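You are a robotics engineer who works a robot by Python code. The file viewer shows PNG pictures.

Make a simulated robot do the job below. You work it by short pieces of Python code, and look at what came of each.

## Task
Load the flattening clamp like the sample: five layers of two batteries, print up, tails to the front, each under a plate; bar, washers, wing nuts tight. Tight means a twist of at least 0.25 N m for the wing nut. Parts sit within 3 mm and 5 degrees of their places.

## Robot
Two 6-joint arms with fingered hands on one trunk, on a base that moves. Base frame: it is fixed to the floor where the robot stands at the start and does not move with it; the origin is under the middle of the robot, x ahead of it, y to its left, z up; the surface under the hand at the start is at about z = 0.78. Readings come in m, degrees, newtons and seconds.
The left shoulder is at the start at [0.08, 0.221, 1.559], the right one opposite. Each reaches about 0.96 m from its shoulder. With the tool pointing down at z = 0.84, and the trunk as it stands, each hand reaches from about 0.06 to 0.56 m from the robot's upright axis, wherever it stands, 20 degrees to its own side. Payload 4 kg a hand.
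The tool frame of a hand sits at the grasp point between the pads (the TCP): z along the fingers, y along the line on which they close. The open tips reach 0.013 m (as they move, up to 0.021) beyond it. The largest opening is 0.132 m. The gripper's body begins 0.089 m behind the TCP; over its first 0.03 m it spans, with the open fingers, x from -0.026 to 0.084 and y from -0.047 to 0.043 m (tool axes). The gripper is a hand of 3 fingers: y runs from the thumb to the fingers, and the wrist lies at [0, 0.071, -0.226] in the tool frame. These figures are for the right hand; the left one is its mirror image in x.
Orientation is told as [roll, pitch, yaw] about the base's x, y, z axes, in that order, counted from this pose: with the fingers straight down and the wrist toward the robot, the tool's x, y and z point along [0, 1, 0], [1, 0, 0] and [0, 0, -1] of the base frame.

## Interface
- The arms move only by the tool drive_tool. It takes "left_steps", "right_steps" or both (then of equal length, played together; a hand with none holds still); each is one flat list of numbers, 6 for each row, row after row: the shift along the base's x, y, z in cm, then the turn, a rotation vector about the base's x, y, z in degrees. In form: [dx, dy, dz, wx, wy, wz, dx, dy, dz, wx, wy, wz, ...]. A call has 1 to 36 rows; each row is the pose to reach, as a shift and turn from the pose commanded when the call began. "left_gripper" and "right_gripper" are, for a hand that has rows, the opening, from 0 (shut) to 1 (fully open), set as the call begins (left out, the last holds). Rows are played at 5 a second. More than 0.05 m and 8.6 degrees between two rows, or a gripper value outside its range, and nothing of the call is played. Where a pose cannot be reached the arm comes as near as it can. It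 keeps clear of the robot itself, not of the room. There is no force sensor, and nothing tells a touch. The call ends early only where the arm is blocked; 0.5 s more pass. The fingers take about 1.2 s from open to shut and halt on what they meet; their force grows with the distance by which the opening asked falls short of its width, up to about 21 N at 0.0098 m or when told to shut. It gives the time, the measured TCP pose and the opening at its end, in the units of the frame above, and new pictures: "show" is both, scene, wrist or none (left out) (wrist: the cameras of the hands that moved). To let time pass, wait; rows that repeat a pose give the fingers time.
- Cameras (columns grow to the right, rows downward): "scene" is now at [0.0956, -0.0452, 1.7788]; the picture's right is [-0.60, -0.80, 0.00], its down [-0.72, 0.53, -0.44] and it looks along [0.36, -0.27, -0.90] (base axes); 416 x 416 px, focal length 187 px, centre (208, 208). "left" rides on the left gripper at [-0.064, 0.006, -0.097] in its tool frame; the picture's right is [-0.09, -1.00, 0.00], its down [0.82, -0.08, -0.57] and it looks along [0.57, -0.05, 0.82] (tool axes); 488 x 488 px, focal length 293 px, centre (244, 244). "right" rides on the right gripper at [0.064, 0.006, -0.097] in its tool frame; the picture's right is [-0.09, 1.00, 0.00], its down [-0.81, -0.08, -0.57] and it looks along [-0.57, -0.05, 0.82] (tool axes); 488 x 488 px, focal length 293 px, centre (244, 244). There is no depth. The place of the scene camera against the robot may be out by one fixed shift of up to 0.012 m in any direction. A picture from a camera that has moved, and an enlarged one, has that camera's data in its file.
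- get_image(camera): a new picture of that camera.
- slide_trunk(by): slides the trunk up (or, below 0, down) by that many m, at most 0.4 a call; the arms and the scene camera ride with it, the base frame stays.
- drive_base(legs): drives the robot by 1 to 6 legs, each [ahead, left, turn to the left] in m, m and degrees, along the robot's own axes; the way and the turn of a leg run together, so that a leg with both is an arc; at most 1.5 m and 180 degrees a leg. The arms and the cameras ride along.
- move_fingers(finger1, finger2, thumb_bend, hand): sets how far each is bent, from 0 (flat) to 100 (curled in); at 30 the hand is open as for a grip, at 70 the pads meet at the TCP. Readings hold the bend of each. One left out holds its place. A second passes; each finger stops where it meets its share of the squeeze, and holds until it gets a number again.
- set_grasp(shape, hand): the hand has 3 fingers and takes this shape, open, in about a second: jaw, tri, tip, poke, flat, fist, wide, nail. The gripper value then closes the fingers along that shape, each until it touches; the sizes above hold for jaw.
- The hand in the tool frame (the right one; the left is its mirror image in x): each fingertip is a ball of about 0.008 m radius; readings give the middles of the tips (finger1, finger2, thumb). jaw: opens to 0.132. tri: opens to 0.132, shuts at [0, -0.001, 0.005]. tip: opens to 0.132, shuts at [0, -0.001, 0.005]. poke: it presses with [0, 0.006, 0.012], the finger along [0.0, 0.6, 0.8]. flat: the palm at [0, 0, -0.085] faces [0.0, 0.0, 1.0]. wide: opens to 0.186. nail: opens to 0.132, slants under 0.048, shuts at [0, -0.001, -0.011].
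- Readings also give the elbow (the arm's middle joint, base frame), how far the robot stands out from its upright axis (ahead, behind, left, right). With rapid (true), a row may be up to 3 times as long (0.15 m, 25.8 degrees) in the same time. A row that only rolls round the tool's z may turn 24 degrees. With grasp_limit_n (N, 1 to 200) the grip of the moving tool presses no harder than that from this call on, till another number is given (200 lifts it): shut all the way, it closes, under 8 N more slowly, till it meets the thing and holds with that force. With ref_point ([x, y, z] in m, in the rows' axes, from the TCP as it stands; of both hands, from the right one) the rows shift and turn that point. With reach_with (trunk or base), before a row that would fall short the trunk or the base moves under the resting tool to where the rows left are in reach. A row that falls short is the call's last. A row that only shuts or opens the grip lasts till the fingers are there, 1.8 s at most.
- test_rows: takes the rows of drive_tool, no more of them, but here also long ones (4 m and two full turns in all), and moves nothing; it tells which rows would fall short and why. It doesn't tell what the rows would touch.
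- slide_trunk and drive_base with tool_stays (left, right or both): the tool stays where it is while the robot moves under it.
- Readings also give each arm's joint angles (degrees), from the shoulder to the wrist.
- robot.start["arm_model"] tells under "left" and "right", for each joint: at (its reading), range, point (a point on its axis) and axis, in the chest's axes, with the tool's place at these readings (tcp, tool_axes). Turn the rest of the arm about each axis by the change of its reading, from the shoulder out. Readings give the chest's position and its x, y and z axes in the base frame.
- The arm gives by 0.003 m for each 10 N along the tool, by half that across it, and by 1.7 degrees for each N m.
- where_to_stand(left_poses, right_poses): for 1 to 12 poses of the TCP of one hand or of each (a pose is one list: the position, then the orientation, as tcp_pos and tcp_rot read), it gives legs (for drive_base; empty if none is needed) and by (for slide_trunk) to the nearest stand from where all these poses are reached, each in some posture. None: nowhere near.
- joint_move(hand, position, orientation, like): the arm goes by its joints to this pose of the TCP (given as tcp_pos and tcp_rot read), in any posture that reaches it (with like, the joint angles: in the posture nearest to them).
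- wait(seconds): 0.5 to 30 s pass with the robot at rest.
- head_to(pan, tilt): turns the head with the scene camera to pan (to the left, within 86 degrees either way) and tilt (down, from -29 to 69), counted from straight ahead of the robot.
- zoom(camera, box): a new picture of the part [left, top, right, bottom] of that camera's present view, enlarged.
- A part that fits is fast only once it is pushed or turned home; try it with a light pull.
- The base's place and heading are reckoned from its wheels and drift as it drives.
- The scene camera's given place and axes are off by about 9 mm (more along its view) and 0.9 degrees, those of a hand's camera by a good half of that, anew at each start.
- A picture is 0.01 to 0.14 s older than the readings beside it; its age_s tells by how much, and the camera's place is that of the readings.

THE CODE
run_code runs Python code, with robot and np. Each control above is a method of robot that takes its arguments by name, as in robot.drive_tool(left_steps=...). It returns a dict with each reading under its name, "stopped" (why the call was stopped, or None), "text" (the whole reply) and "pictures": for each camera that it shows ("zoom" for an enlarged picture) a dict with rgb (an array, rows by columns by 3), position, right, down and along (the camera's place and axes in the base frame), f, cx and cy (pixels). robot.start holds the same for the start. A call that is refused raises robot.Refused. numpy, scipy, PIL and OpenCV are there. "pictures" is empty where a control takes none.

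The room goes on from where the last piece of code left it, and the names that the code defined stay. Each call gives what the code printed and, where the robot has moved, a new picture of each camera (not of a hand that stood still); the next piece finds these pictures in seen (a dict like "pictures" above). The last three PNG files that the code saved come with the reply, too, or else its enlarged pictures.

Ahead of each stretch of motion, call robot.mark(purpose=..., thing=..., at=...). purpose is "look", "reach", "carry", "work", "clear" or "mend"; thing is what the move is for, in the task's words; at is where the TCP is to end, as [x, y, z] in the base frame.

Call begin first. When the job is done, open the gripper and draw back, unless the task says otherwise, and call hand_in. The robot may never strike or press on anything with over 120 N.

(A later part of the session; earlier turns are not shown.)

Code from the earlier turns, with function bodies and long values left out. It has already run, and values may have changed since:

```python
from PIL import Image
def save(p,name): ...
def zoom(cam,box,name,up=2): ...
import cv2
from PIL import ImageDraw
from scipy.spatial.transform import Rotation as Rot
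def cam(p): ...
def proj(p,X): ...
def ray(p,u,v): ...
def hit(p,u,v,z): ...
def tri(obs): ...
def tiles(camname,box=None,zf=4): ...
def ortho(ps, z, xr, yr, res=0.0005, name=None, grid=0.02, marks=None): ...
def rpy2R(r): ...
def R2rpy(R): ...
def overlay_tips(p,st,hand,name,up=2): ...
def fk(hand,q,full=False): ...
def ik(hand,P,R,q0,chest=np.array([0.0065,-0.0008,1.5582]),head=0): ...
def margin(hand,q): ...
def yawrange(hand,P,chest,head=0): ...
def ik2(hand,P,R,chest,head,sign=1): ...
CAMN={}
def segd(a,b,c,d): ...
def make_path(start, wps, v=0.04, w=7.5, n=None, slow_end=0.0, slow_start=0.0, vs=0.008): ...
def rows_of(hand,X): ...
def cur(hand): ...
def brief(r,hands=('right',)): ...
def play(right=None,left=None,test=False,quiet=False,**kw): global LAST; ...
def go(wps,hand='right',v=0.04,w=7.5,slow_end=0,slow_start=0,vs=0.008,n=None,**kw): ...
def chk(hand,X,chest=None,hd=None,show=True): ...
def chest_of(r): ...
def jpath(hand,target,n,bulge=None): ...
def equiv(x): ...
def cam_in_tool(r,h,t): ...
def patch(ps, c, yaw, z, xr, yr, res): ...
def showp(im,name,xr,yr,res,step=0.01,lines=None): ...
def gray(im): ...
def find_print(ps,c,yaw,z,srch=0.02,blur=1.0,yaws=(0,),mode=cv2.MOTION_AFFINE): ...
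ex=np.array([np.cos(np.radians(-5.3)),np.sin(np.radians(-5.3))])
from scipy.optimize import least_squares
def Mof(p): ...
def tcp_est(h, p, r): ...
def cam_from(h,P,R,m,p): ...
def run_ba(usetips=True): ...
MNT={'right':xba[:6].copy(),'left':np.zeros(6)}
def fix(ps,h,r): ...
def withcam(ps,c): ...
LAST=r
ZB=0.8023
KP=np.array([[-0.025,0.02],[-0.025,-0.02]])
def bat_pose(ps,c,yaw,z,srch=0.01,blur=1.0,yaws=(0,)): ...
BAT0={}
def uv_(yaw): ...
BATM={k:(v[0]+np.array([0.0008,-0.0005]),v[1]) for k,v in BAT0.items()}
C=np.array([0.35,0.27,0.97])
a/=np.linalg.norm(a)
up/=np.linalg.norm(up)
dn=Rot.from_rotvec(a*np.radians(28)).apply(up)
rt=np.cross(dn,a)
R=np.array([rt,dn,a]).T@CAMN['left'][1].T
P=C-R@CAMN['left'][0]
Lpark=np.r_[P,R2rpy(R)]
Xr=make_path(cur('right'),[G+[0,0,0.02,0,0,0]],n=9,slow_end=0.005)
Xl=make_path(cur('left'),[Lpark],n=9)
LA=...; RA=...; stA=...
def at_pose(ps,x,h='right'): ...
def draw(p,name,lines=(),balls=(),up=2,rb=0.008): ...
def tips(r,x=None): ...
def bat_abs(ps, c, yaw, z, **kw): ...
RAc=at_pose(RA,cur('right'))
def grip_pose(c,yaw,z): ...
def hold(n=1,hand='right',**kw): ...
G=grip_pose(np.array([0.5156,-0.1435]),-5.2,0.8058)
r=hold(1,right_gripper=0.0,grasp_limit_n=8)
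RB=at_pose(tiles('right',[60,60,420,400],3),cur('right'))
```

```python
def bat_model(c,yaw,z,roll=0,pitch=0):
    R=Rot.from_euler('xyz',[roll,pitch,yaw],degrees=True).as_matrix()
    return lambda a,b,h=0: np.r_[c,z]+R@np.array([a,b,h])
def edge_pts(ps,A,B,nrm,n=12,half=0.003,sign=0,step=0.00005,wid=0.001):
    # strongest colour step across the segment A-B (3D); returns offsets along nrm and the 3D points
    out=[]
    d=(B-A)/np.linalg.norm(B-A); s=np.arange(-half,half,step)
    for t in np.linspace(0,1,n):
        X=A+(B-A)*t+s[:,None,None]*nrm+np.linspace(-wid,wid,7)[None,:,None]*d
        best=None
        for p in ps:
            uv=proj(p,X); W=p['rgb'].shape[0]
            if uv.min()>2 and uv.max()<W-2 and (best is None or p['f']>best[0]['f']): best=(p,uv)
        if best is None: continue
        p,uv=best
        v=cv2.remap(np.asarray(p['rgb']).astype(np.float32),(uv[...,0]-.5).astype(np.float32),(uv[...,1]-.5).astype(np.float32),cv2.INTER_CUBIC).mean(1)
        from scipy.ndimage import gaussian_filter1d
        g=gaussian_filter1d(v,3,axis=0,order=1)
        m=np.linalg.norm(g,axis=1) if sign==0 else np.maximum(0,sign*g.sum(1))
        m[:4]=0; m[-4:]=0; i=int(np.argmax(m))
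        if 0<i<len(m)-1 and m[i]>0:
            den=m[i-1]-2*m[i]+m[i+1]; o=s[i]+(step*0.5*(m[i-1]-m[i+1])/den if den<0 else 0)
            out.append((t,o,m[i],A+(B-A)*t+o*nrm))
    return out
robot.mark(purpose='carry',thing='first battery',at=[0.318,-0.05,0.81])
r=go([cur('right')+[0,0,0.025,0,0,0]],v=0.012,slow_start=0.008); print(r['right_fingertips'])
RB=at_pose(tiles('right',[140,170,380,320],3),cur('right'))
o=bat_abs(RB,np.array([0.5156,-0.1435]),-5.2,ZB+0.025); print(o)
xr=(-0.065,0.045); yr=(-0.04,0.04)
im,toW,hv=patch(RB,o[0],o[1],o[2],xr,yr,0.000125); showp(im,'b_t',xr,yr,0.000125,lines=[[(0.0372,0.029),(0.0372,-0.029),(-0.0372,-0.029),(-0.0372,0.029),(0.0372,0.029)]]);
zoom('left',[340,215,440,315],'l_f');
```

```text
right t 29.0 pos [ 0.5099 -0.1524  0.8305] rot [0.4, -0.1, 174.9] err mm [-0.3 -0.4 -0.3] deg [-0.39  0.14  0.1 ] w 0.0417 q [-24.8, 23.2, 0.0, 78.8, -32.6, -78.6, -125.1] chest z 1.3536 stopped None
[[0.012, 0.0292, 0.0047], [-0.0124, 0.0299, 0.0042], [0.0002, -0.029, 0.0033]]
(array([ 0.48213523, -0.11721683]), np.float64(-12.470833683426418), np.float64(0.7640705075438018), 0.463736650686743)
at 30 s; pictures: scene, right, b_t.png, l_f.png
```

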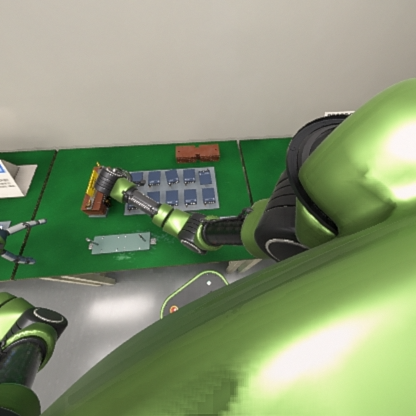

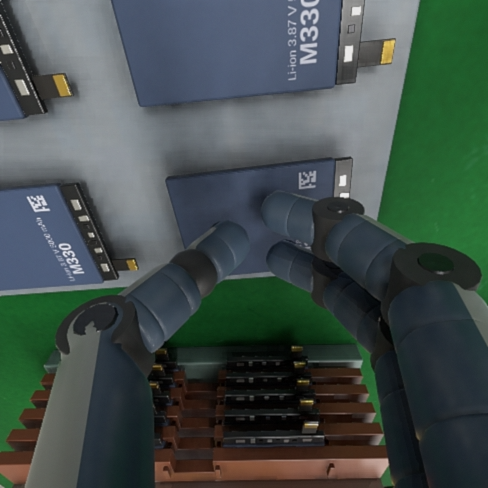

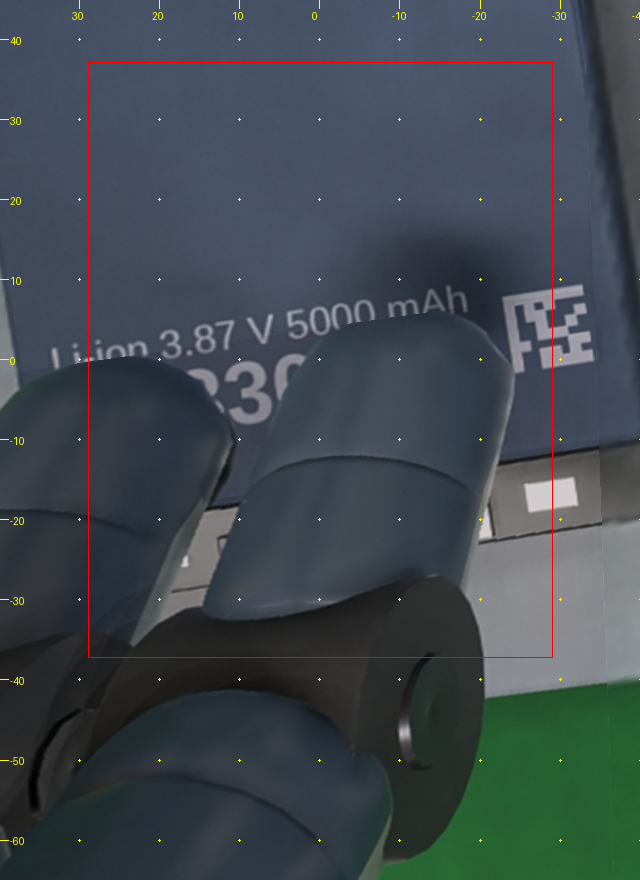

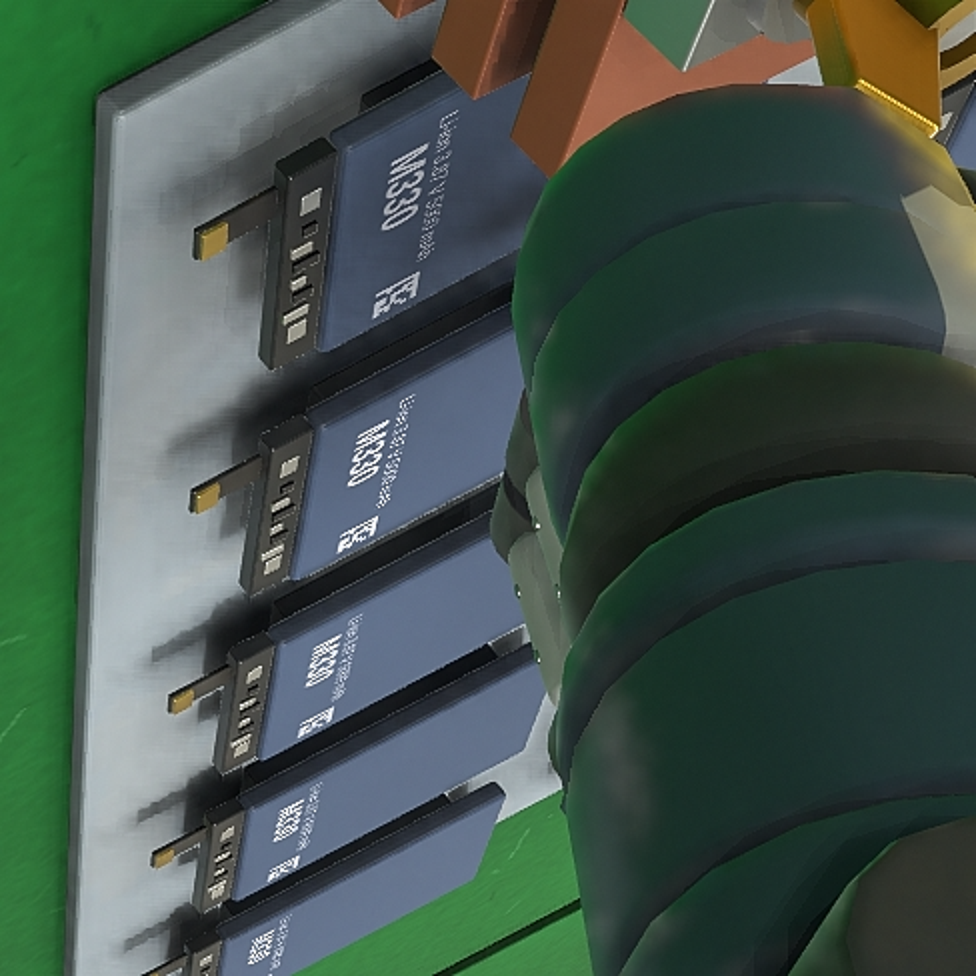

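```python
LAc=fix(LA,'left',stA)
obsL=[]
for k in [(0,0),(0,1),(0,2),(0,3),(0,4)]:
    c,yaw=BATM[k]; c=c+np.array([0.0008,0.0003])
    p,cc=find_print(LAc,c,yaw,ZB,0.03,2.5)
    if p is not None:
        e1,e2=uv_(yaw); T=np.array([np.r_[c+a*e1+b*e2,ZB] for a,b in KP]); print(k,round(cc,2),np.round((p-T)*1000,1)[:,:2].ravel())
        if cc>0.8: obsL+=[(T[i],proj(LAc[0],p[i])) for i in (0,1)]
def pnp(ps,obs,sp=0.004,sr=0.01,sig=0.1):
    p0=ps[0]
    def mk(x,p):
        M=Rot.from_rotvec(x[3:]).as_matrix()@Mof(p0); return dict(p,position=np.array(p0['position'])+x[:3],right=M[:,0],down=M[:,1],along=M[:,2])
    s=least_squares(lambda x:np.r_[np.concatenate([(proj(mk(x,p0),X)-uv)/sig for X,uv in obs]),x[:3]/sp,x[3:]/sr],np.zeros(6),x_scale=0.001)
    print('pnp shift',np.round(s.x[:3]*1000,2),np.round(np.degrees(s.x[3:]),2),'res px',np.round(np.abs(s.fun[:-6]).max()*sig,2))
    return [mk(s.x,p) for p in ps]
LAp=pnp(LAc,obsL)
def view(ps,box,W=976):
    # re-render a box of the base picture from the sharp tiles
    p0=ps[0]; k=W/(box[2]-box[0]); q=dict(p0,f=p0['f']*k,cx=(p0['cx']-box[0])*k,cy=(p0['cy']-box[1])*k)
    H=int((box[3]-box[1])*k); U,V=np.meshgrid(np.arange(W)+.5,np.arange(H)+.5); out=np.zeros((H,W,3),np.uint8)
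    for p in sorted(ps,key=lambda p:p['f']):
        u=(U-q['cx'])/q['f']*p['f']+p['cx']; v=(V-q['cy'])/q['f']*p['f']+p['cy']; n=p['rgb'].shape[0]
        m=(u>1)&(v>1)&(u<n-1)&(v<n-1)
        if m.any(): out[m]=cv2.remap(np.asarray(p['rgb']).astype(np.uint8),(u-.5).astype(np.float32),(v-.5).astype(np.float32),cv2.INTER_CUBIC)[m]
    q['rgb']=out; return q
xA=grip_pose(*BATM[(0,0)],0.8258)+np.r_[0.0004*ex,0,0,0,0]
v=view(LAp,[355,222,405,272]); f=bat_model(np.array([0.5156,-0.1435]),-5.2,ZB)
draw(v,'v1',balls=tips(stA,xA)[:2],up=1,lines=[[f(-0.0372,0.029),f(-0.0372,-0.029),f(0.0372,-0.029),f(0.0372,0.029),f(-0.0372,0.029),f(-0.0372,0.029,-0.005),f(0.0372,0.029,-0.005)],[f(-0.045,0.0275,-0.001),f(-0.045,-0.0275,-0.001)],[f(-0.045,0.0275,-0.001),f(-0.045,0.0275,-0.005)]]);
```

```text
(0, 0) 0.89 [-6.7  5.1 -7.4  4.9]
(0, 1) 0.52 [-25.2  27.6 -19.4  41.8]
(0, 2) 0.48 [ 5.5  6.7 -3.4  0.5]
(0, 3) 0.94 [-11.6   2.9 -12.3   2.3]
(0, 4) 0.94 [-13.2   1.5 -14.    0.8]
pnp shift [-2.31 -7.17  1.98] [ 0.21 -0.05  1.23] res px 0.02
at 30 s; pictures: v1.png
```

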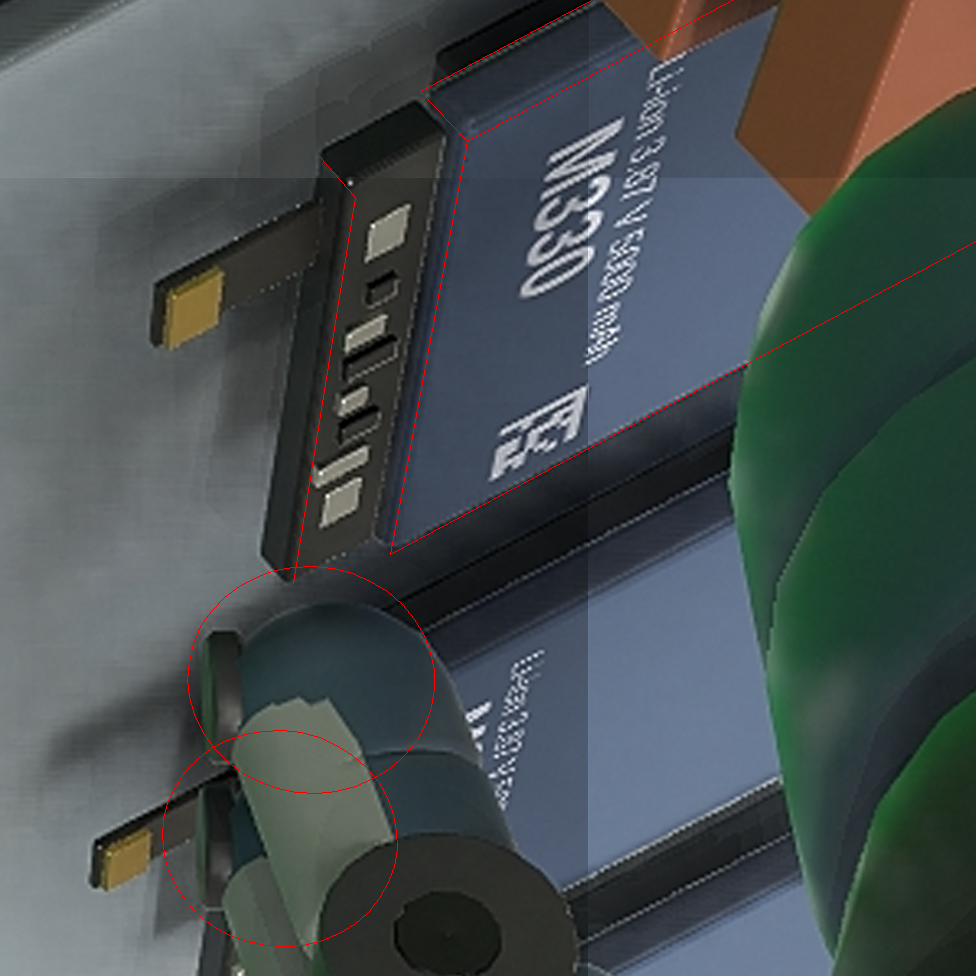

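```python
robot.mark(purpose='mend',thing='first battery (grip again, deeper)',at=[0.506,-0.152,0.8005])
r=go([cur('right')+[-0.004,0,-0.010,0,0,0]],n=4,right_gripper=0.715); stB=r; xB=cur('right')
RB=at_pose(tiles('right',[140,140,400,320],3),cur('right'))
o=bat_abs(RB,np.array([0.511,-0.1435]),-5.2,ZB); print(o)
LB=withcam(tiles('left',[340,205,440,305],6),LAp[0])
v=view(LB,[350,218,400,268]); f=bat_model(o[0],o[1],o[2])
def bat_lines(f): return [[f(-0.0372,0.029),f(-0.0372,-0.029),f(0.0372,-0.029),f(0.0372,0.029),f(-0.0372,0.029),f(-0.0372,0.029,-0.005),f(0.0372,0.029,-0.005)],[f(-0.045,0.0275,-0.001),f(-0.045,-0.0275,-0.001)],[f(-0.045,0.0275,-0.001),f(-0.045,0.0275,-0.005)]]
draw(v,'v1',balls=tips(stB,xB)[:2],up=1,lines=bat_lines(f));
xr=(-0.07,0.06); yr=(-0.05,0.05)
im,toW,hv=patch(RB,o[0],o[1],o[2],xr,yr,0.00015); showp(im,'b_t',xr,yr,0.00015,lines=[[(0.0372,0.029),(0.0372,-0.029),(-0.0372,-0.029),(-0.0372,0.029),(0.0372,0.029)]]);
```

```text
right t 31.7 pos [ 0.5056 -0.1531  0.8198] rot [0.4, -0.2, 174.9] err mm [-0.6 -1.1 -1. ] deg [-0.38  0.24  0.1 ] w 0.0943 q [-25.1, 22.6, 0.0, 78.0, -32.9, -77.6, -124.1] chest z 1.3536 stopped None
(array([ 0.51246784, -0.14255413]), np.float64(-3.5207794163587196), np.float64(0.8029855980884895), 0.9861420956393395)
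at 32 s; pictures: scene, right, v1.png, b_t.png
```

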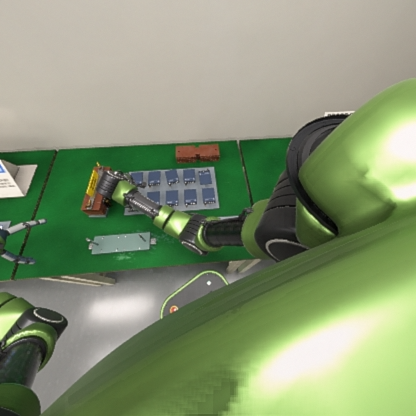

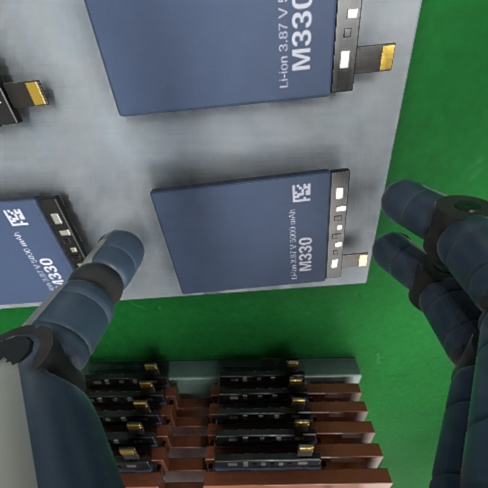

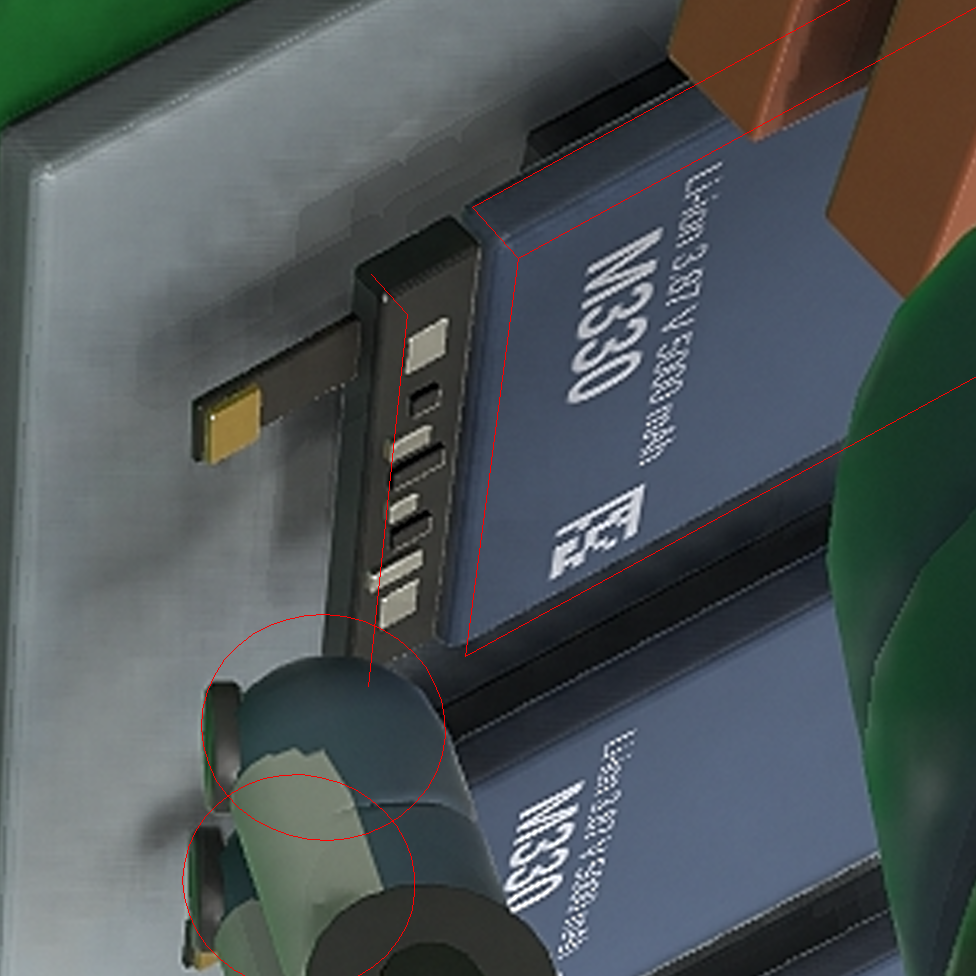

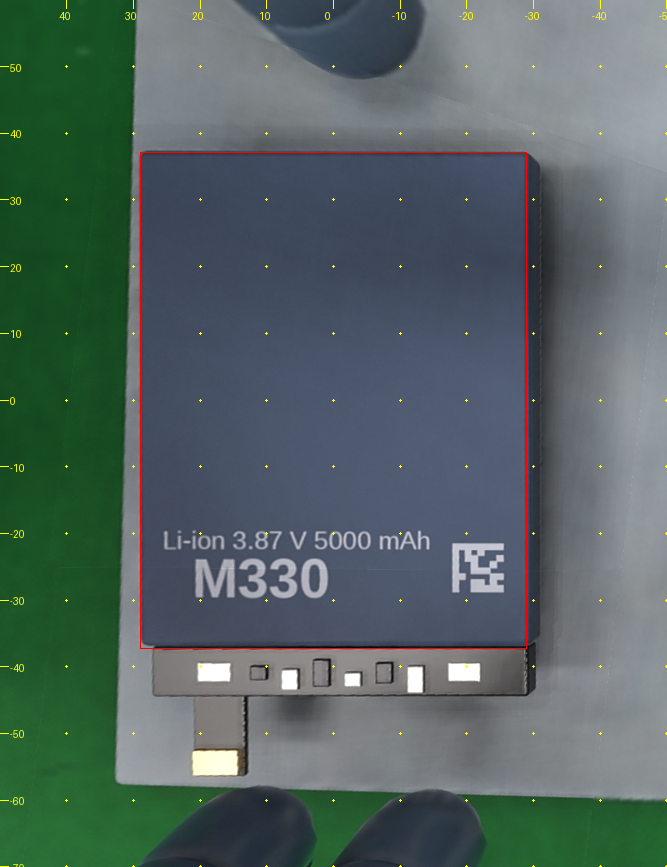

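```python
Xc=f(-0.0575,0.0327); 
print(tri([(v,40,178),(RB[0],*proj(RB[0],Xc))]))
G=grip_pose(o[0],o[1],0.8010)
go([G],v=0.008)
LB=withcam(tiles('left',[340,205,440,305],6),LAp[0])
v=view(LB,[350,214,400,264]); f=bat_model(o[0],o[1],ZB)
draw(v,'v1',balls=tips(LAST)[:2],up=1,lines=bat_lines(f));
```

```text
(array([ 0.45106346, -0.09230661,  0.78883239]), array([0.53, 0.53]))
right t 32.9 pos [ 0.5077 -0.1523  0.8005] rot [0.4, -0.3, 176.6] err mm [ 0.4 -1.  -0.5] deg [-0.38  0.32  0.12] w 0.0943 q [-24.8, 22.4, 0.0, 75.1, -32.5, -73.9, -124.0] chest z 1.3536 stopped None
at 33 s; pictures: scene, right, v1.png
```

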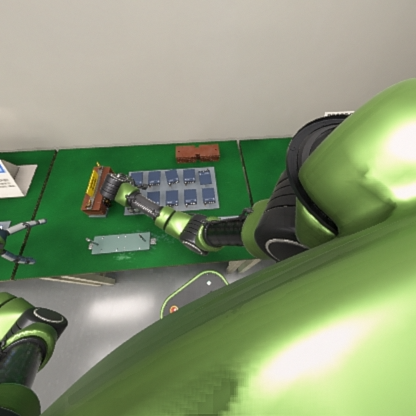

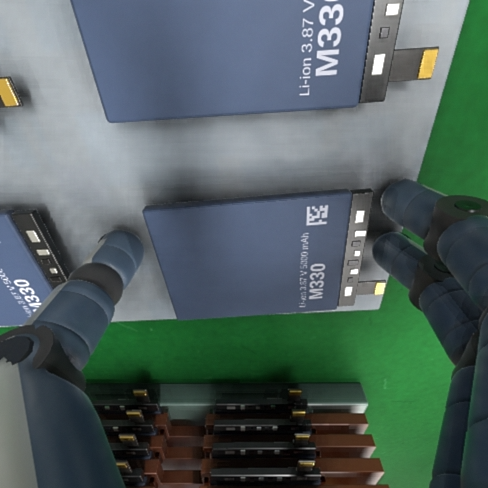

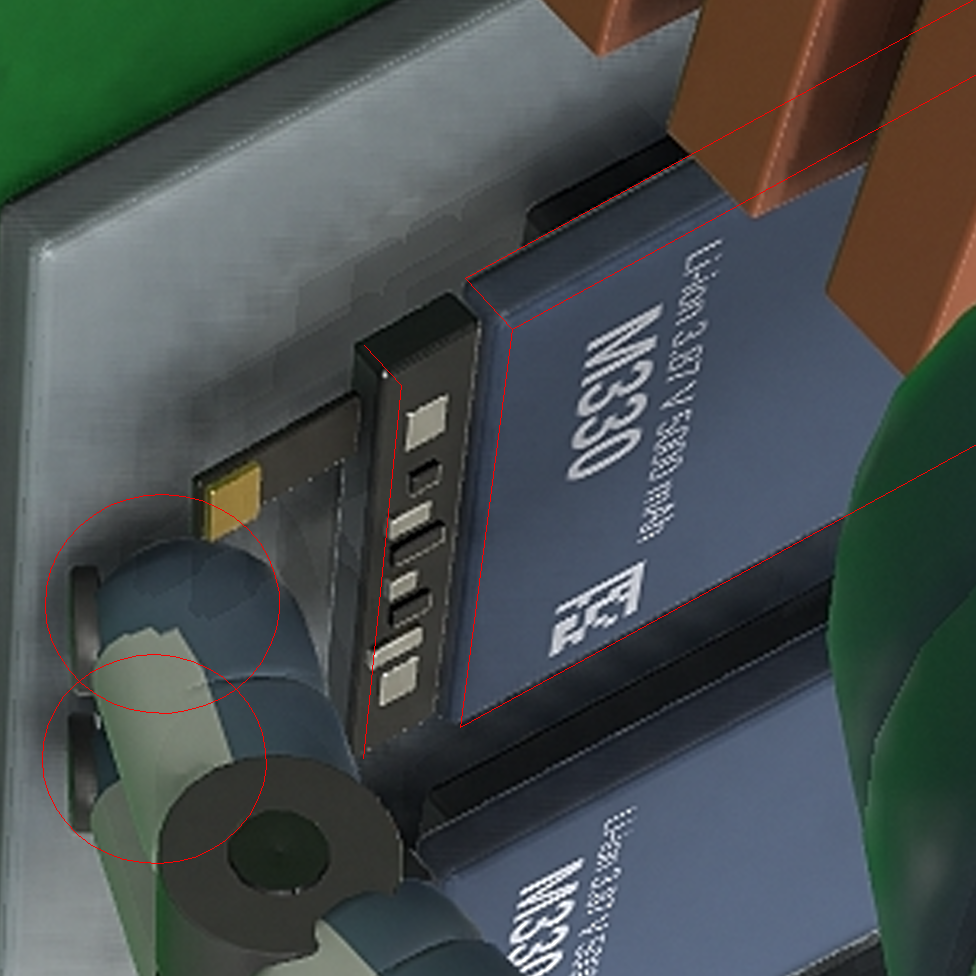

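```python
G=cur('right')+[0,0,-0.0015,0,0,0]
r=play(np.array([G]*5),right_gripper=0.0,grasp_limit_n=8); print(r['right_fingertips'])
r=hold(1); print(r['right_fingertips'])
LB=withcam(tiles('left',[340,205,440,305],6),LAp[0])
v=view(LB,[350,214,400,264]); draw(v,'v1',balls=tips(LAST)[:2],up=1,lines=bat_lines(f));
```

```text
right t 34.2 pos [ 0.5073 -0.1518  0.8   ] rot [0.4, -0.3, 176.6] err mm [-0.  -0.5  0.5] deg [-0.38  0.32  0.12] w 0.0792 q [-24.8, 22.4, 0.0, 75.0, -32.5, -73.8, -124.0] chest z 1.3536 stopped None
[[0.0121, 0.0484, 0.0049], [-0.0124, 0.0483, 0.0047], [-0.0001, -0.0484, 0.0038]]
right t 34.5 pos [ 0.5069 -0.1532  0.8003] rot [0.4, -0.3, 176.7] err mm [-0.4 -1.9  0.8] deg [-0.38  0.32  0.22] w 0.0788 q [-24.8, 22.4, 0.0, 75.0, -32.5, -73.8, -124.0] chest z 1.3536 stopped None
[[0.0121, 0.0484, 0.0049], [-0.0124, 0.0483, 0.0047], [-0.0001, -0.0484, 0.0038]]
at 35 s; pictures: scene, right, v1.png
```

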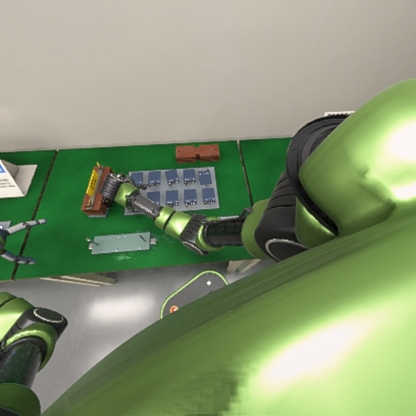

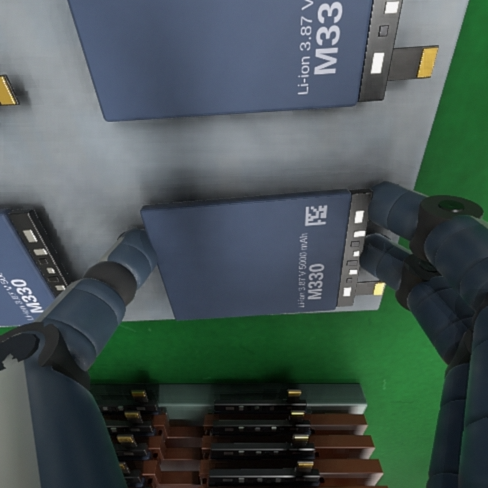

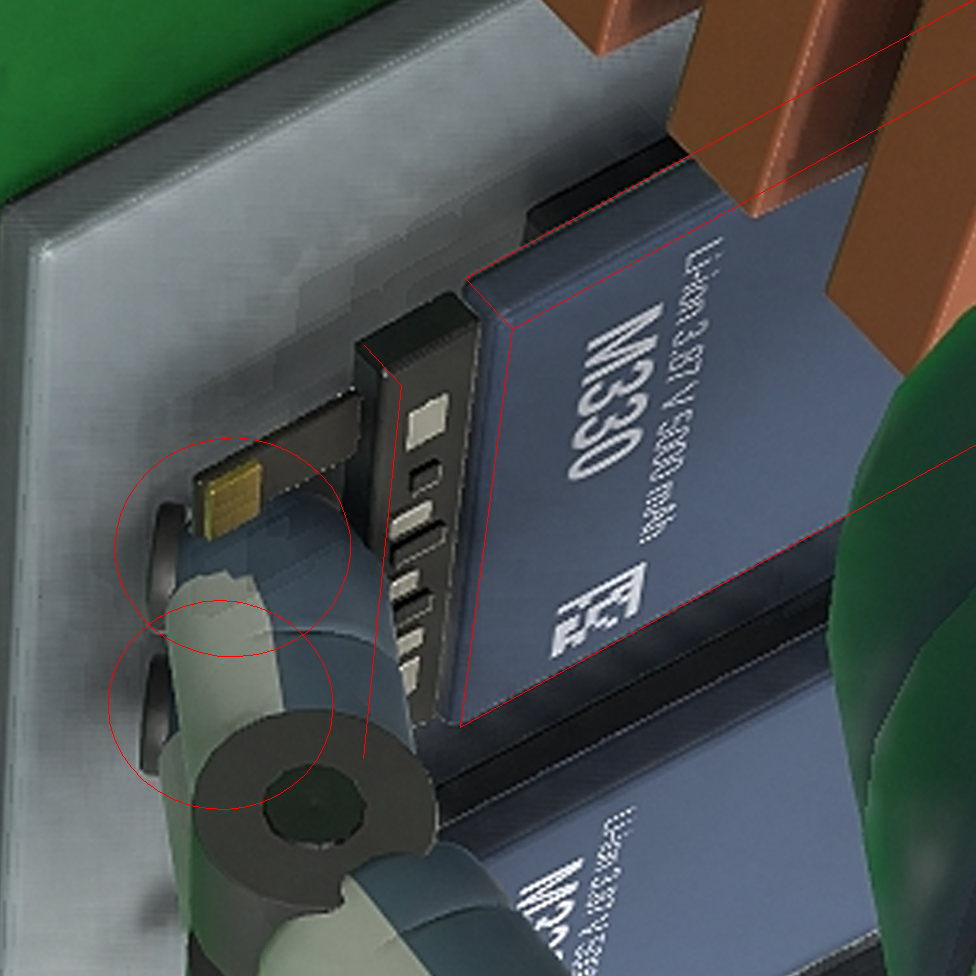

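```python
robot.mark(purpose='carry',thing='first battery',at=[0.318,-0.05,0.80])
r=go([cur('right')+[0,0,0.015,0,0,0]],v=0.008); print(r['right_fingertips'])
RB=at_pose(tiles('right',[130,170,390,330],3),cur('right'))
o2=bat_abs(RB,o[0],o[1],ZB+0.015); print(o2)
LB=withcam(tiles('left',[340,205,440,305],6),LAp[0])
v=view(LB,[350,218,400,268]); draw(v,'v1',up=1,lines=bat_lines(bat_model(o[0],o[1],ZB+0.015)));
```

```text
right t 35.7 pos [ 0.507  -0.1522  0.8121] rot [0.4, -0.3, 176.6] err mm [-0.3 -0.9 -2.4] deg [-0.38  0.32  0.12] w 0.0788 q [-24.8, 22.5, 0.0, 76.9, -32.2, -75.6, -125.2] chest z 1.3536 stopped None
[[0.0121, 0.0484, 0.0049], [-0.0124, 0.0483, 0.0047], [-0.0001, -0.0484, 0.0038]]
(array([ 0.51180811, -0.14137383]), np.float64(-3.967948516809558), np.float64(0.81452872364893), 0.9723212888668007)
at 36 s; pictures: scene, right, v1.png
```

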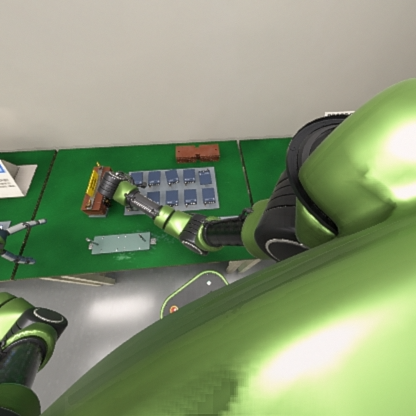

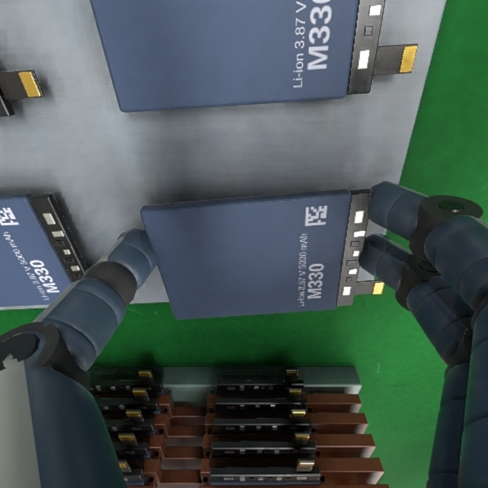

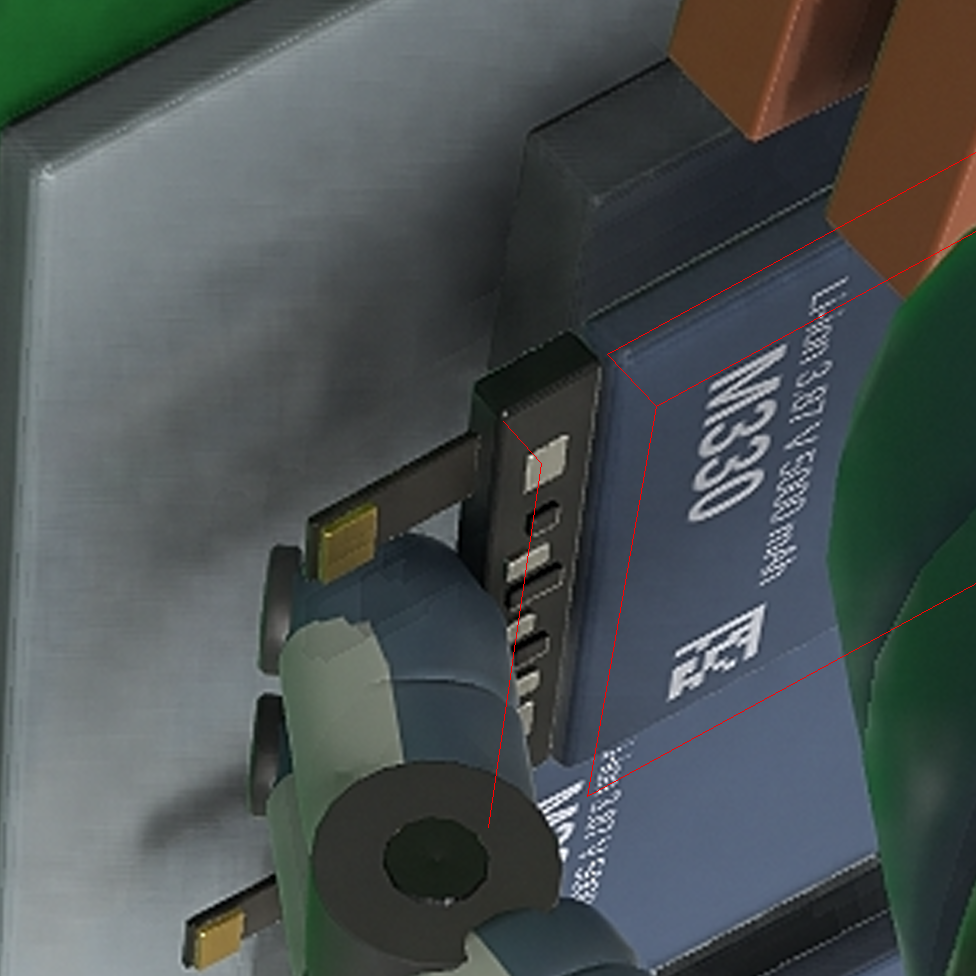

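```python
CL=[np.array([0.3175,-0.088]),-5.3]
def slot(side): return CL[0]+side*0.0465*uv_(CL[1])[1]
H=grip_pose(slot(-1),CL[1],0.875)
r=go([cur('right')+[-0.03,0.001,0.035,0,0,0],H],v=0.03); stC=r; xC=cur('right')
RC=at_pose(tiles('right',[60,0,488,340],4),xC)
LC=withcam(tiles('left',[190,190,340,380],6),LAp[0])
xr=(-0.06,0.06); yr=(-0.135,0.135)
im,_,_=patch(RC,CL[0],CL[1],0.797,xr,yr,0.00025); showp(im,'c1',xr,yr,0.00025)
v=view(LC,[190,195,350,380],850); draw(v,'v1',up=1);
```

```text
right t 37.9 pos [ 0.307  -0.1427  0.8736] rot [-0.1, 0.0, 174.7] err mm [-0.8  0.1 -1.4] deg [ 0.1  -0.01  0.  ] w 0.0788 q [-46.7, 10.5, 0.0, 104.4, -39.8, -101.0, -115.5] chest z 1.3531 stopped None
at 38 s; pictures: scene, right, c1.png, v1.png
```

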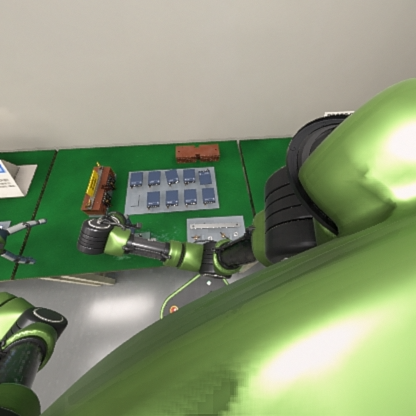

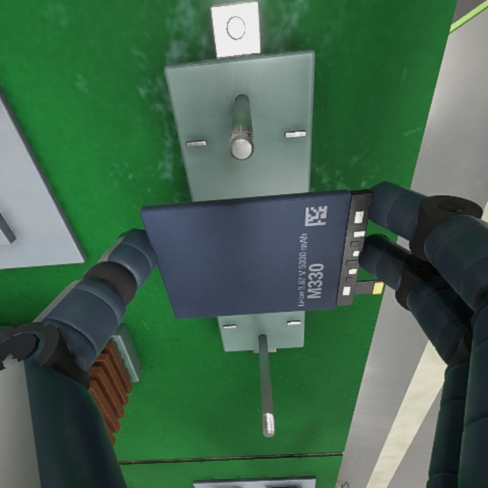

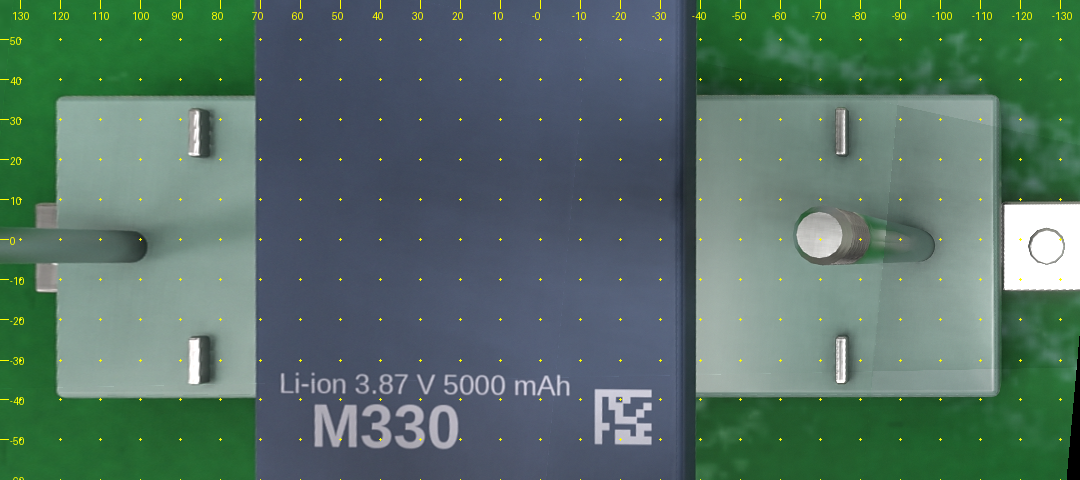

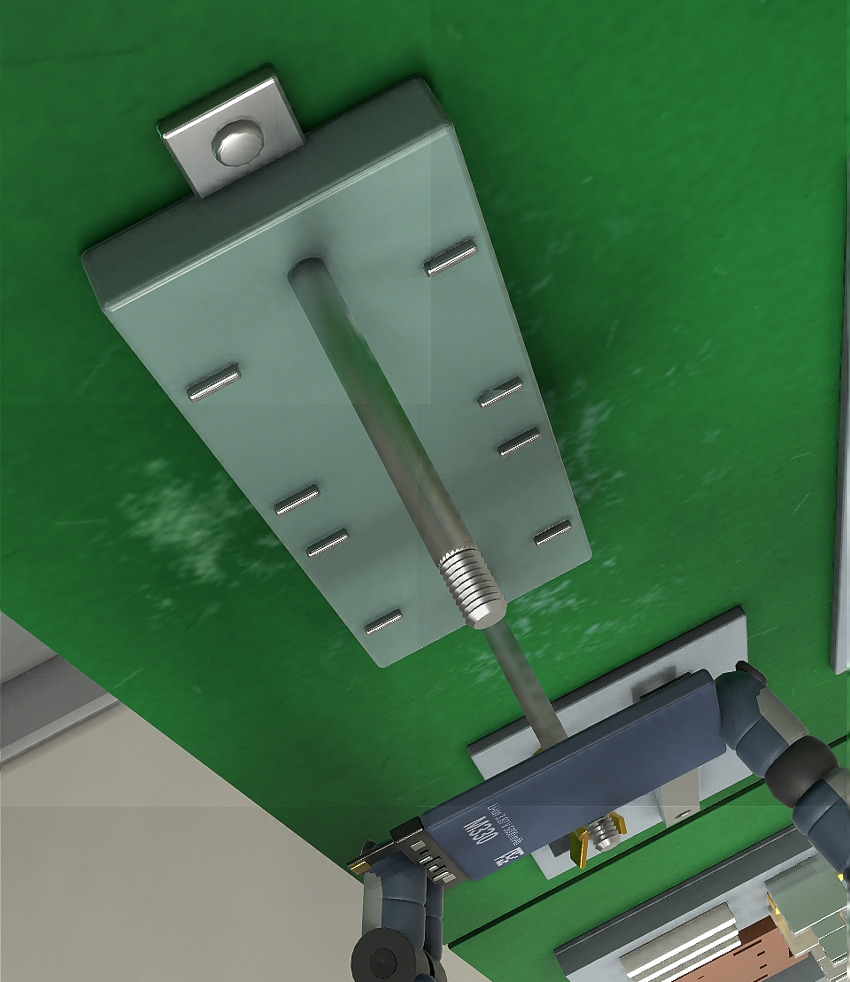

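```python
from scipy.ndimage import gaussian_filter1d
FE={'blue':lambda v:(v[...,2]-v[...,0])/(v.sum(-1)+40),
    'brown':lambda v:(v[...,0]-v[...,1])/(v.sum(-1)+40),
    'ngreen':lambda v:-(v[...,1]-(v[...,0]+v[...,2])/2)/(v.sum(-1)+40),
    'bright':lambda v:v.sum(-1)/765, 'dark':lambda v:-v.sum(-1)/765,
    'gold':lambda v:(v[...,0]-v[...,2])/(v.sum(-1)+40)}
def xf(pose):
    return Rot.from_euler('xyz',pose[3:6],degrees=True).as_matrix(),np.array(pose[:3])
def E_line(A,B,out,r,feat,n=10):
    A=np.array(A,float)/1000;B=np.array(B,float)/1000; t=np.linspace(0,1,n)[:,None]
    return (A+(B-A)*t,np.tile((B-A)/np.linalg.norm(B-A),(n,1)),np.tile(np.array(out,float),(n,1)),r/1000,feat)
def E_circ(c,rad,feat,a0=0,a1=360,n=24,sgn=1):
    a=np.radians(np.linspace(a0,a1,n,endpoint=(a1-a0)<360)); o=np.stack([np.cos(a),np.sin(a),0*a],1)
    return ((np.array(c,float)+rad*o)/1000,np.stack([-np.sin(a),np.cos(a),0*a],1),sgn*o,0,feat)
def world_edges(E,pose,C):
    R,t=xf(pose); X=[];M=[];F=[]
    for P,T,O,r,feat in E:
        Pw=P@R.T+t; m=np.cross(T@R.T,Pw-C); m/=np.linalg.norm(m,axis=1)[:,None]; m*=np.sign((m*(O@R.T)).sum(1)+1e-12)[:,None]
        X.append(Pw+r*m); M.append(m); F+=[feat]*len(P)
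    return np.vstack(X),np.vstack(M),F
def find_edges(ps,X,M,F,half,thr=0.02):
    p0=ps[0]; uv=proj(p0,X); d=proj(p0,X+0.001*M)-uv
    T=np.cross(M,X-p0['position']); T/=np.linalg.norm(T,axis=1)[:,None]; tt=proj(p0,X+0.001*T)-uv; tt/=np.linalg.norm(tt,axis=1)[:,None]
    n=np.stack([tt[:,1],-tt[:,0]],1); sc=(n*d).sum(1); n*=np.sign(sc)[:,None]; sc=np.abs(sc)
    out=uv.copy(); ok=np.zeros(len(X),bool); order=sorted(ps,key=lambda p:-p['f'])
    for i in range(len(X)):
        h=half*sc[i]+0.8
        for p in order:
            k=p['f']/p0['f']; c=(uv[i]-[p0['cx'],p0['cy']])*k+[p['cx'],p['cy']]; W=p['rgb'].shape[0]
            if (c-h*k*np.abs(n[i])).min()>1 and (c+h*k*np.abs(n[i])).max()<W-1: break
        else: continue
        s=np.arange(-h*k,h*k,0.5); g=c+s[:,None,None]*n[i]+np.linspace(-3,3,7)[None,:,None]*tt[i]
        if 'f32' not in p: p['f32']=np.asarray(p['rgb']).astype(np.float32)
        v=cv2.remap(p['f32'],(g[...,0]-.5).astype(np.float32),(g[...,1]-.5).astype(np.float32),cv2.INTER_LINEAR,borderMode=cv2.BORDER_REPLICATE).mean(1)
        if F[i]=='any': m=np.linalg.norm(gaussian_filter1d(v,2,axis=0,order=1),axis=1)/255
        else: m=-gaussian_filter1d(FE[F[i]](v),2,order=1)
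        j=int(np.argmax(m))
        if 1<j<len(m)-2 and m[j]*7>thr:
            den=m[j-1]-2*m[j]+m[j+1]; o=s[j]+(0.25*(m[j-1]-m[j+1])/den if den<0 else 0)
            out[i]=uv[i]+n[i]*o/k; ok[i]=True
    return out,n,sc,ok
def fit(build,x0,sig,halves=(2.5,1.0,0.6),extra=None,verbose=False):
    # build(x)-> list of (views, edges, pose); x has prior x0 +- sig
    x0=np.array(x0,float); sig=np.array(sig,float); x=x0.copy()
    for half in halves:
        ms=[find_edges(ps,*world_edges(E,pose,ps[0]['position']),half) for ps,E,pose in build(x)]
        def res(u,det=False):
            xx=x0+u*sig; out=[]
            for (ps,E,pose),(uv,n,sc,ok) in zip(build(xx),ms):
                X=world_edges(E,pose,ps[0]['position'])[0]; out.append((((proj(ps[0],X)-uv)*n).sum(1)/sc)[ok])
            if det: return out
            r=np.concatenate(out)/(0.12*max(1,half)); r=np.sign(r)*np.sqrt(np.log1p(r*r))
            return np.r_[r,u,extra(xx) if extra else []]
        s=least_squares(res,(x-x0)/sig,diff_step=None); x=x0+s.x*sig
    rr=res(s.x,True); sd=np.sqrt(np.diag(np.linalg.inv(s.jac.T@s.jac)))*sig
    q=' '.join('%d/%d med %.2f'%((np.abs(r)<0.25).sum(),len(m[3]),np.median(np.abs(r)) if len(r) else -1) for r,m in zip(rr,ms))
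    if verbose: print(q,'sd',np.round(sd,4))
    return x,q
def show_fit(ps,items,box,name=None,W=700):
    v=view(ps,box,W); im=Image.fromarray(v['rgb']); D=ImageDraw.Draw(im)
    for E,pose in items:
        for u,w in proj(v,world_edges(E,pose,v['position'])[0]): D.ellipse([u-1,w-1,u+1,w+1],fill='red')
    if name: im.save(name+'.png')
    return im
def box_sides(hx,hy,th,r,Cl,feat,sides,n=12,trim=2):
    E=[]
    for s in sides:
        ax=0 if s[1]=='x' else 1; sg=1 if s[0]=='+' else -1; h=(hx,hy)[ax]; o=(hy,hx)[ax]-trim
        bottom=sg*Cl[ax]*1000>h; z=-(th-r) if bottom else -r
        A=[0,0,z];B=[0,0,z];O=[0,0,0]; A[ax]=B[ax]=sg*(h-r); A[1-ax]=-o; B[1-ax]=o; O[ax]=sg; O[2]=-1 if bottom else 0.3
        E.append(E_line(A,B,O,r,feat,n))
    return E
def local(pose,C): R,t=xf(pose); return R.T@(np.array(C)-t)
def move_cam(ps,e):
    M=Rot.from_rotvec(np.radians(e[3:6])).as_matrix()@np.array([ps[0]['right'],ps[0]['down'],ps[0]['along']]).T
    for p in ps:
        if 'f32' not in p: p['f32']=np.asarray(p['rgb']).astype(np.float32)
    return [dict(p,position=ps[0]['position']+e[:3],right=M[:,0],down=M[:,1],along=M[:,2]) for p in ps]
# hand-picked points for a first triangulation (left view 'v' of last call; right view via the top view at z=0.797)
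def fromC(a,b): return proj(RC[0],np.r_[CL[0]+a/1000*uv_(CL[1])[0]+b/1000*uv_(CL[1])[1],0.797])
for nm,(a,b),(u,w) in (('rib LB',(26.5,86.3),(452,260)),('rib LF',(-30.3,86.3),(215,384)),('rib RB',(26.7,-75),(553,533)),('rib RF',(-30,-75),(384,622)),('studR top',(1.2,-70),(607,840))):
    print(nm,tri([(RC[0],*fromC(a,b)),(v,u,w)]))
show_fit(RC,[],[235,395,305,445],'v1',500); show_fit(RC,[],[205,85,275,170],'v2',500); show_fit(LC,[],[280,330,325,375],'v3',600);
```

```text
rib LB (array([ 0.35103612, -0.00988226,  0.80154833]), array([0.49, 0.49]))
rib LF (array([ 0.29608842, -0.00468104,  0.8012868 ]), array([0.63, 0.63]))
rib RB (array([ 0.33690412, -0.166136  ,  0.80076888]), array([0.51, 0.51]))
rib RF (array([ 0.28185045, -0.16105655,  0.80068396]), array([0.69, 0.69]))
studR top (array([ 0.30760288, -0.1818527 ,  0.87738048]), array([0.2, 0.2]))
at 38 s; pictures: v1.png, v2.png, v3.png
```

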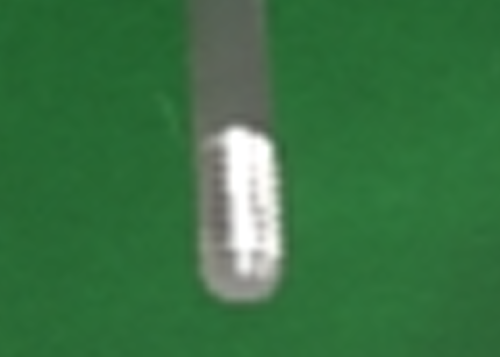

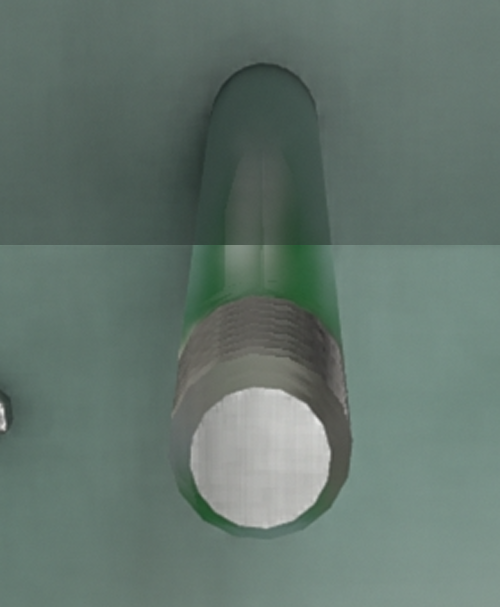

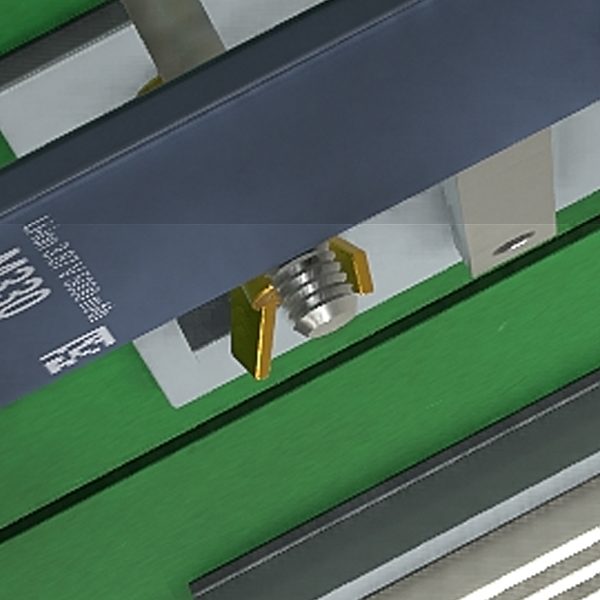

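```python
def pose_now(r,t,x=None):
    # best guess of the true TCP pose: commanded and read values together
    x=cur('right') if x is None else x
    P,R=tcp_est('right',t,r); rp=R2rpy(R); rp[2]=x[5]+(rp[2]-x[5]+180)%360-180
    return np.r_[(P+x[:3])/2,rp]
def rcam(ps,r,x=None):
    xx=pose_now(r,ps[0],x); return at_pose(ps,xx),xx
RCraw=tiles('right',[120,0,400,460],4); RC,xCt=rcam(RCraw,stC,xC); print(np.round(xCt,4))
def E_bat(pose,C,sides=('+x','-x','+y','-y'),d=(37.2,29.0,4.8)):
    return box_sides(d[0],d[1],d[2],0.8,local(pose,C),'blue',sides,12)
def E_base(pose,C,d,sides=('+x','-x','+y','-y')):
    return box_sides(d[0],d[1],d[5],1.2,local(pose,C),'ngreen',sides,30)
def E_stud(y,d,z0,z1,feat='any'):
    return [E_line([0,y,z0],[0,y,z1],[s,0,0],d[3],feat,12) for s in(1,-1)]
def build(x):
    cp=np.r_[x[:3],0,0,x[3]]; d=x[4:10]; L=move_cam(LC,x[10:16]); bp=x[16:22]; bd=(37.2,x[22],x[23])
    CR=RC[0]['position']; CLf=L[0]['position']
    return [(RC,E_base(cp,CR,d)+E_stud(d[2],d,5,60)+E_stud(-d[2],d,10,55)+[E_circ([0,-d[2],d[4]],2.9,'bright')],cp),
            (L,E_base(cp,CLf,d)+E_stud(d[2],d,5,60)+E_stud(-d[2],d,15,45),cp),
            (RC,E_bat(bp,CR,d=bd),bp),(L,E_bat(bp,CLf,d=bd),bp)]
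def extra(x):
    cp=np.r_[x[:3],0,0,x[3]]; d=x[4:10]; L=move_cam(LC,x[10:16]); R,t=xf(cp)
    vv=dict(L[0],f=v['f'],cx=v['cx'],cy=v['cy'])
    return np.r_[(proj(vv,R@np.array([0,-d[2],d[4]])/1000+t)-[607,842])/1.0,(proj(vv,R@np.array([0,d[2],d[4]])/1000+t)-[487,611])/1.0]
RC=move_cam(RC,np.zeros(6))
x0=np.r_[0.3165,-0.0855,0.7985,-5.2, 37.3,116.5,96.9,3.75,79,12, np.zeros(6), 0.3125,-0.1335,0.8755,0,0,-5.5, 29,4.8]
sg=np.r_[.003,.003,.003,1, 1,2,1,.3,3,2, .003,.003,.003,.5,.5,.5, .003,.003,.003,2,2,2, .3,.5]
xs,q=fit(build,x0,sg,halves=(3,2,1,0.6),extra=extra,verbose=True); print(np.round(xs,4)); print(extra(xs))
B=build(xs)
show_fit(RC,[B[0][1:],B[2][1:]],[120,0,400,460],'v1',560); show_fit(B[1][0],[B[1][1:],B[3][1:]],[200,200,335,370],'v2',700);
```

```text
[  0.3074  -0.1433   0.8745  -0.1014   0.047  174.7135]
135/192 med 0.05 151/168 med 0.02 46/48 med 0.01 43/48 med 0.03 sd [0.     0.0002 0.0002 0.0095 0.0533 0.1611 0.1551 0.0156 0.2352 0.2754 0.0001 0.0006 0.0003 0.0441 0.0242 0.0127 0.     0.0001 0.0001 0.1518 0.0615 0.0553
 0.1222 0.2384]
[  0.3157  -0.0866   0.7999  -5.1945  37.4146 115.9604  96.5569   3.9587  78.6733  15.7615  -0.0001  -0.0009   0.0008   0.0325   0.2977  -0.0416   0.3125
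  -0.1347   0.8761  -1.1325  -0.3157  -5.4706  29.2043   4.662 ]
[ 0.95266169 -0.42850556 -0.77752855  1.08379445]
at 38 s; pictures: v1.png, v2.png
```

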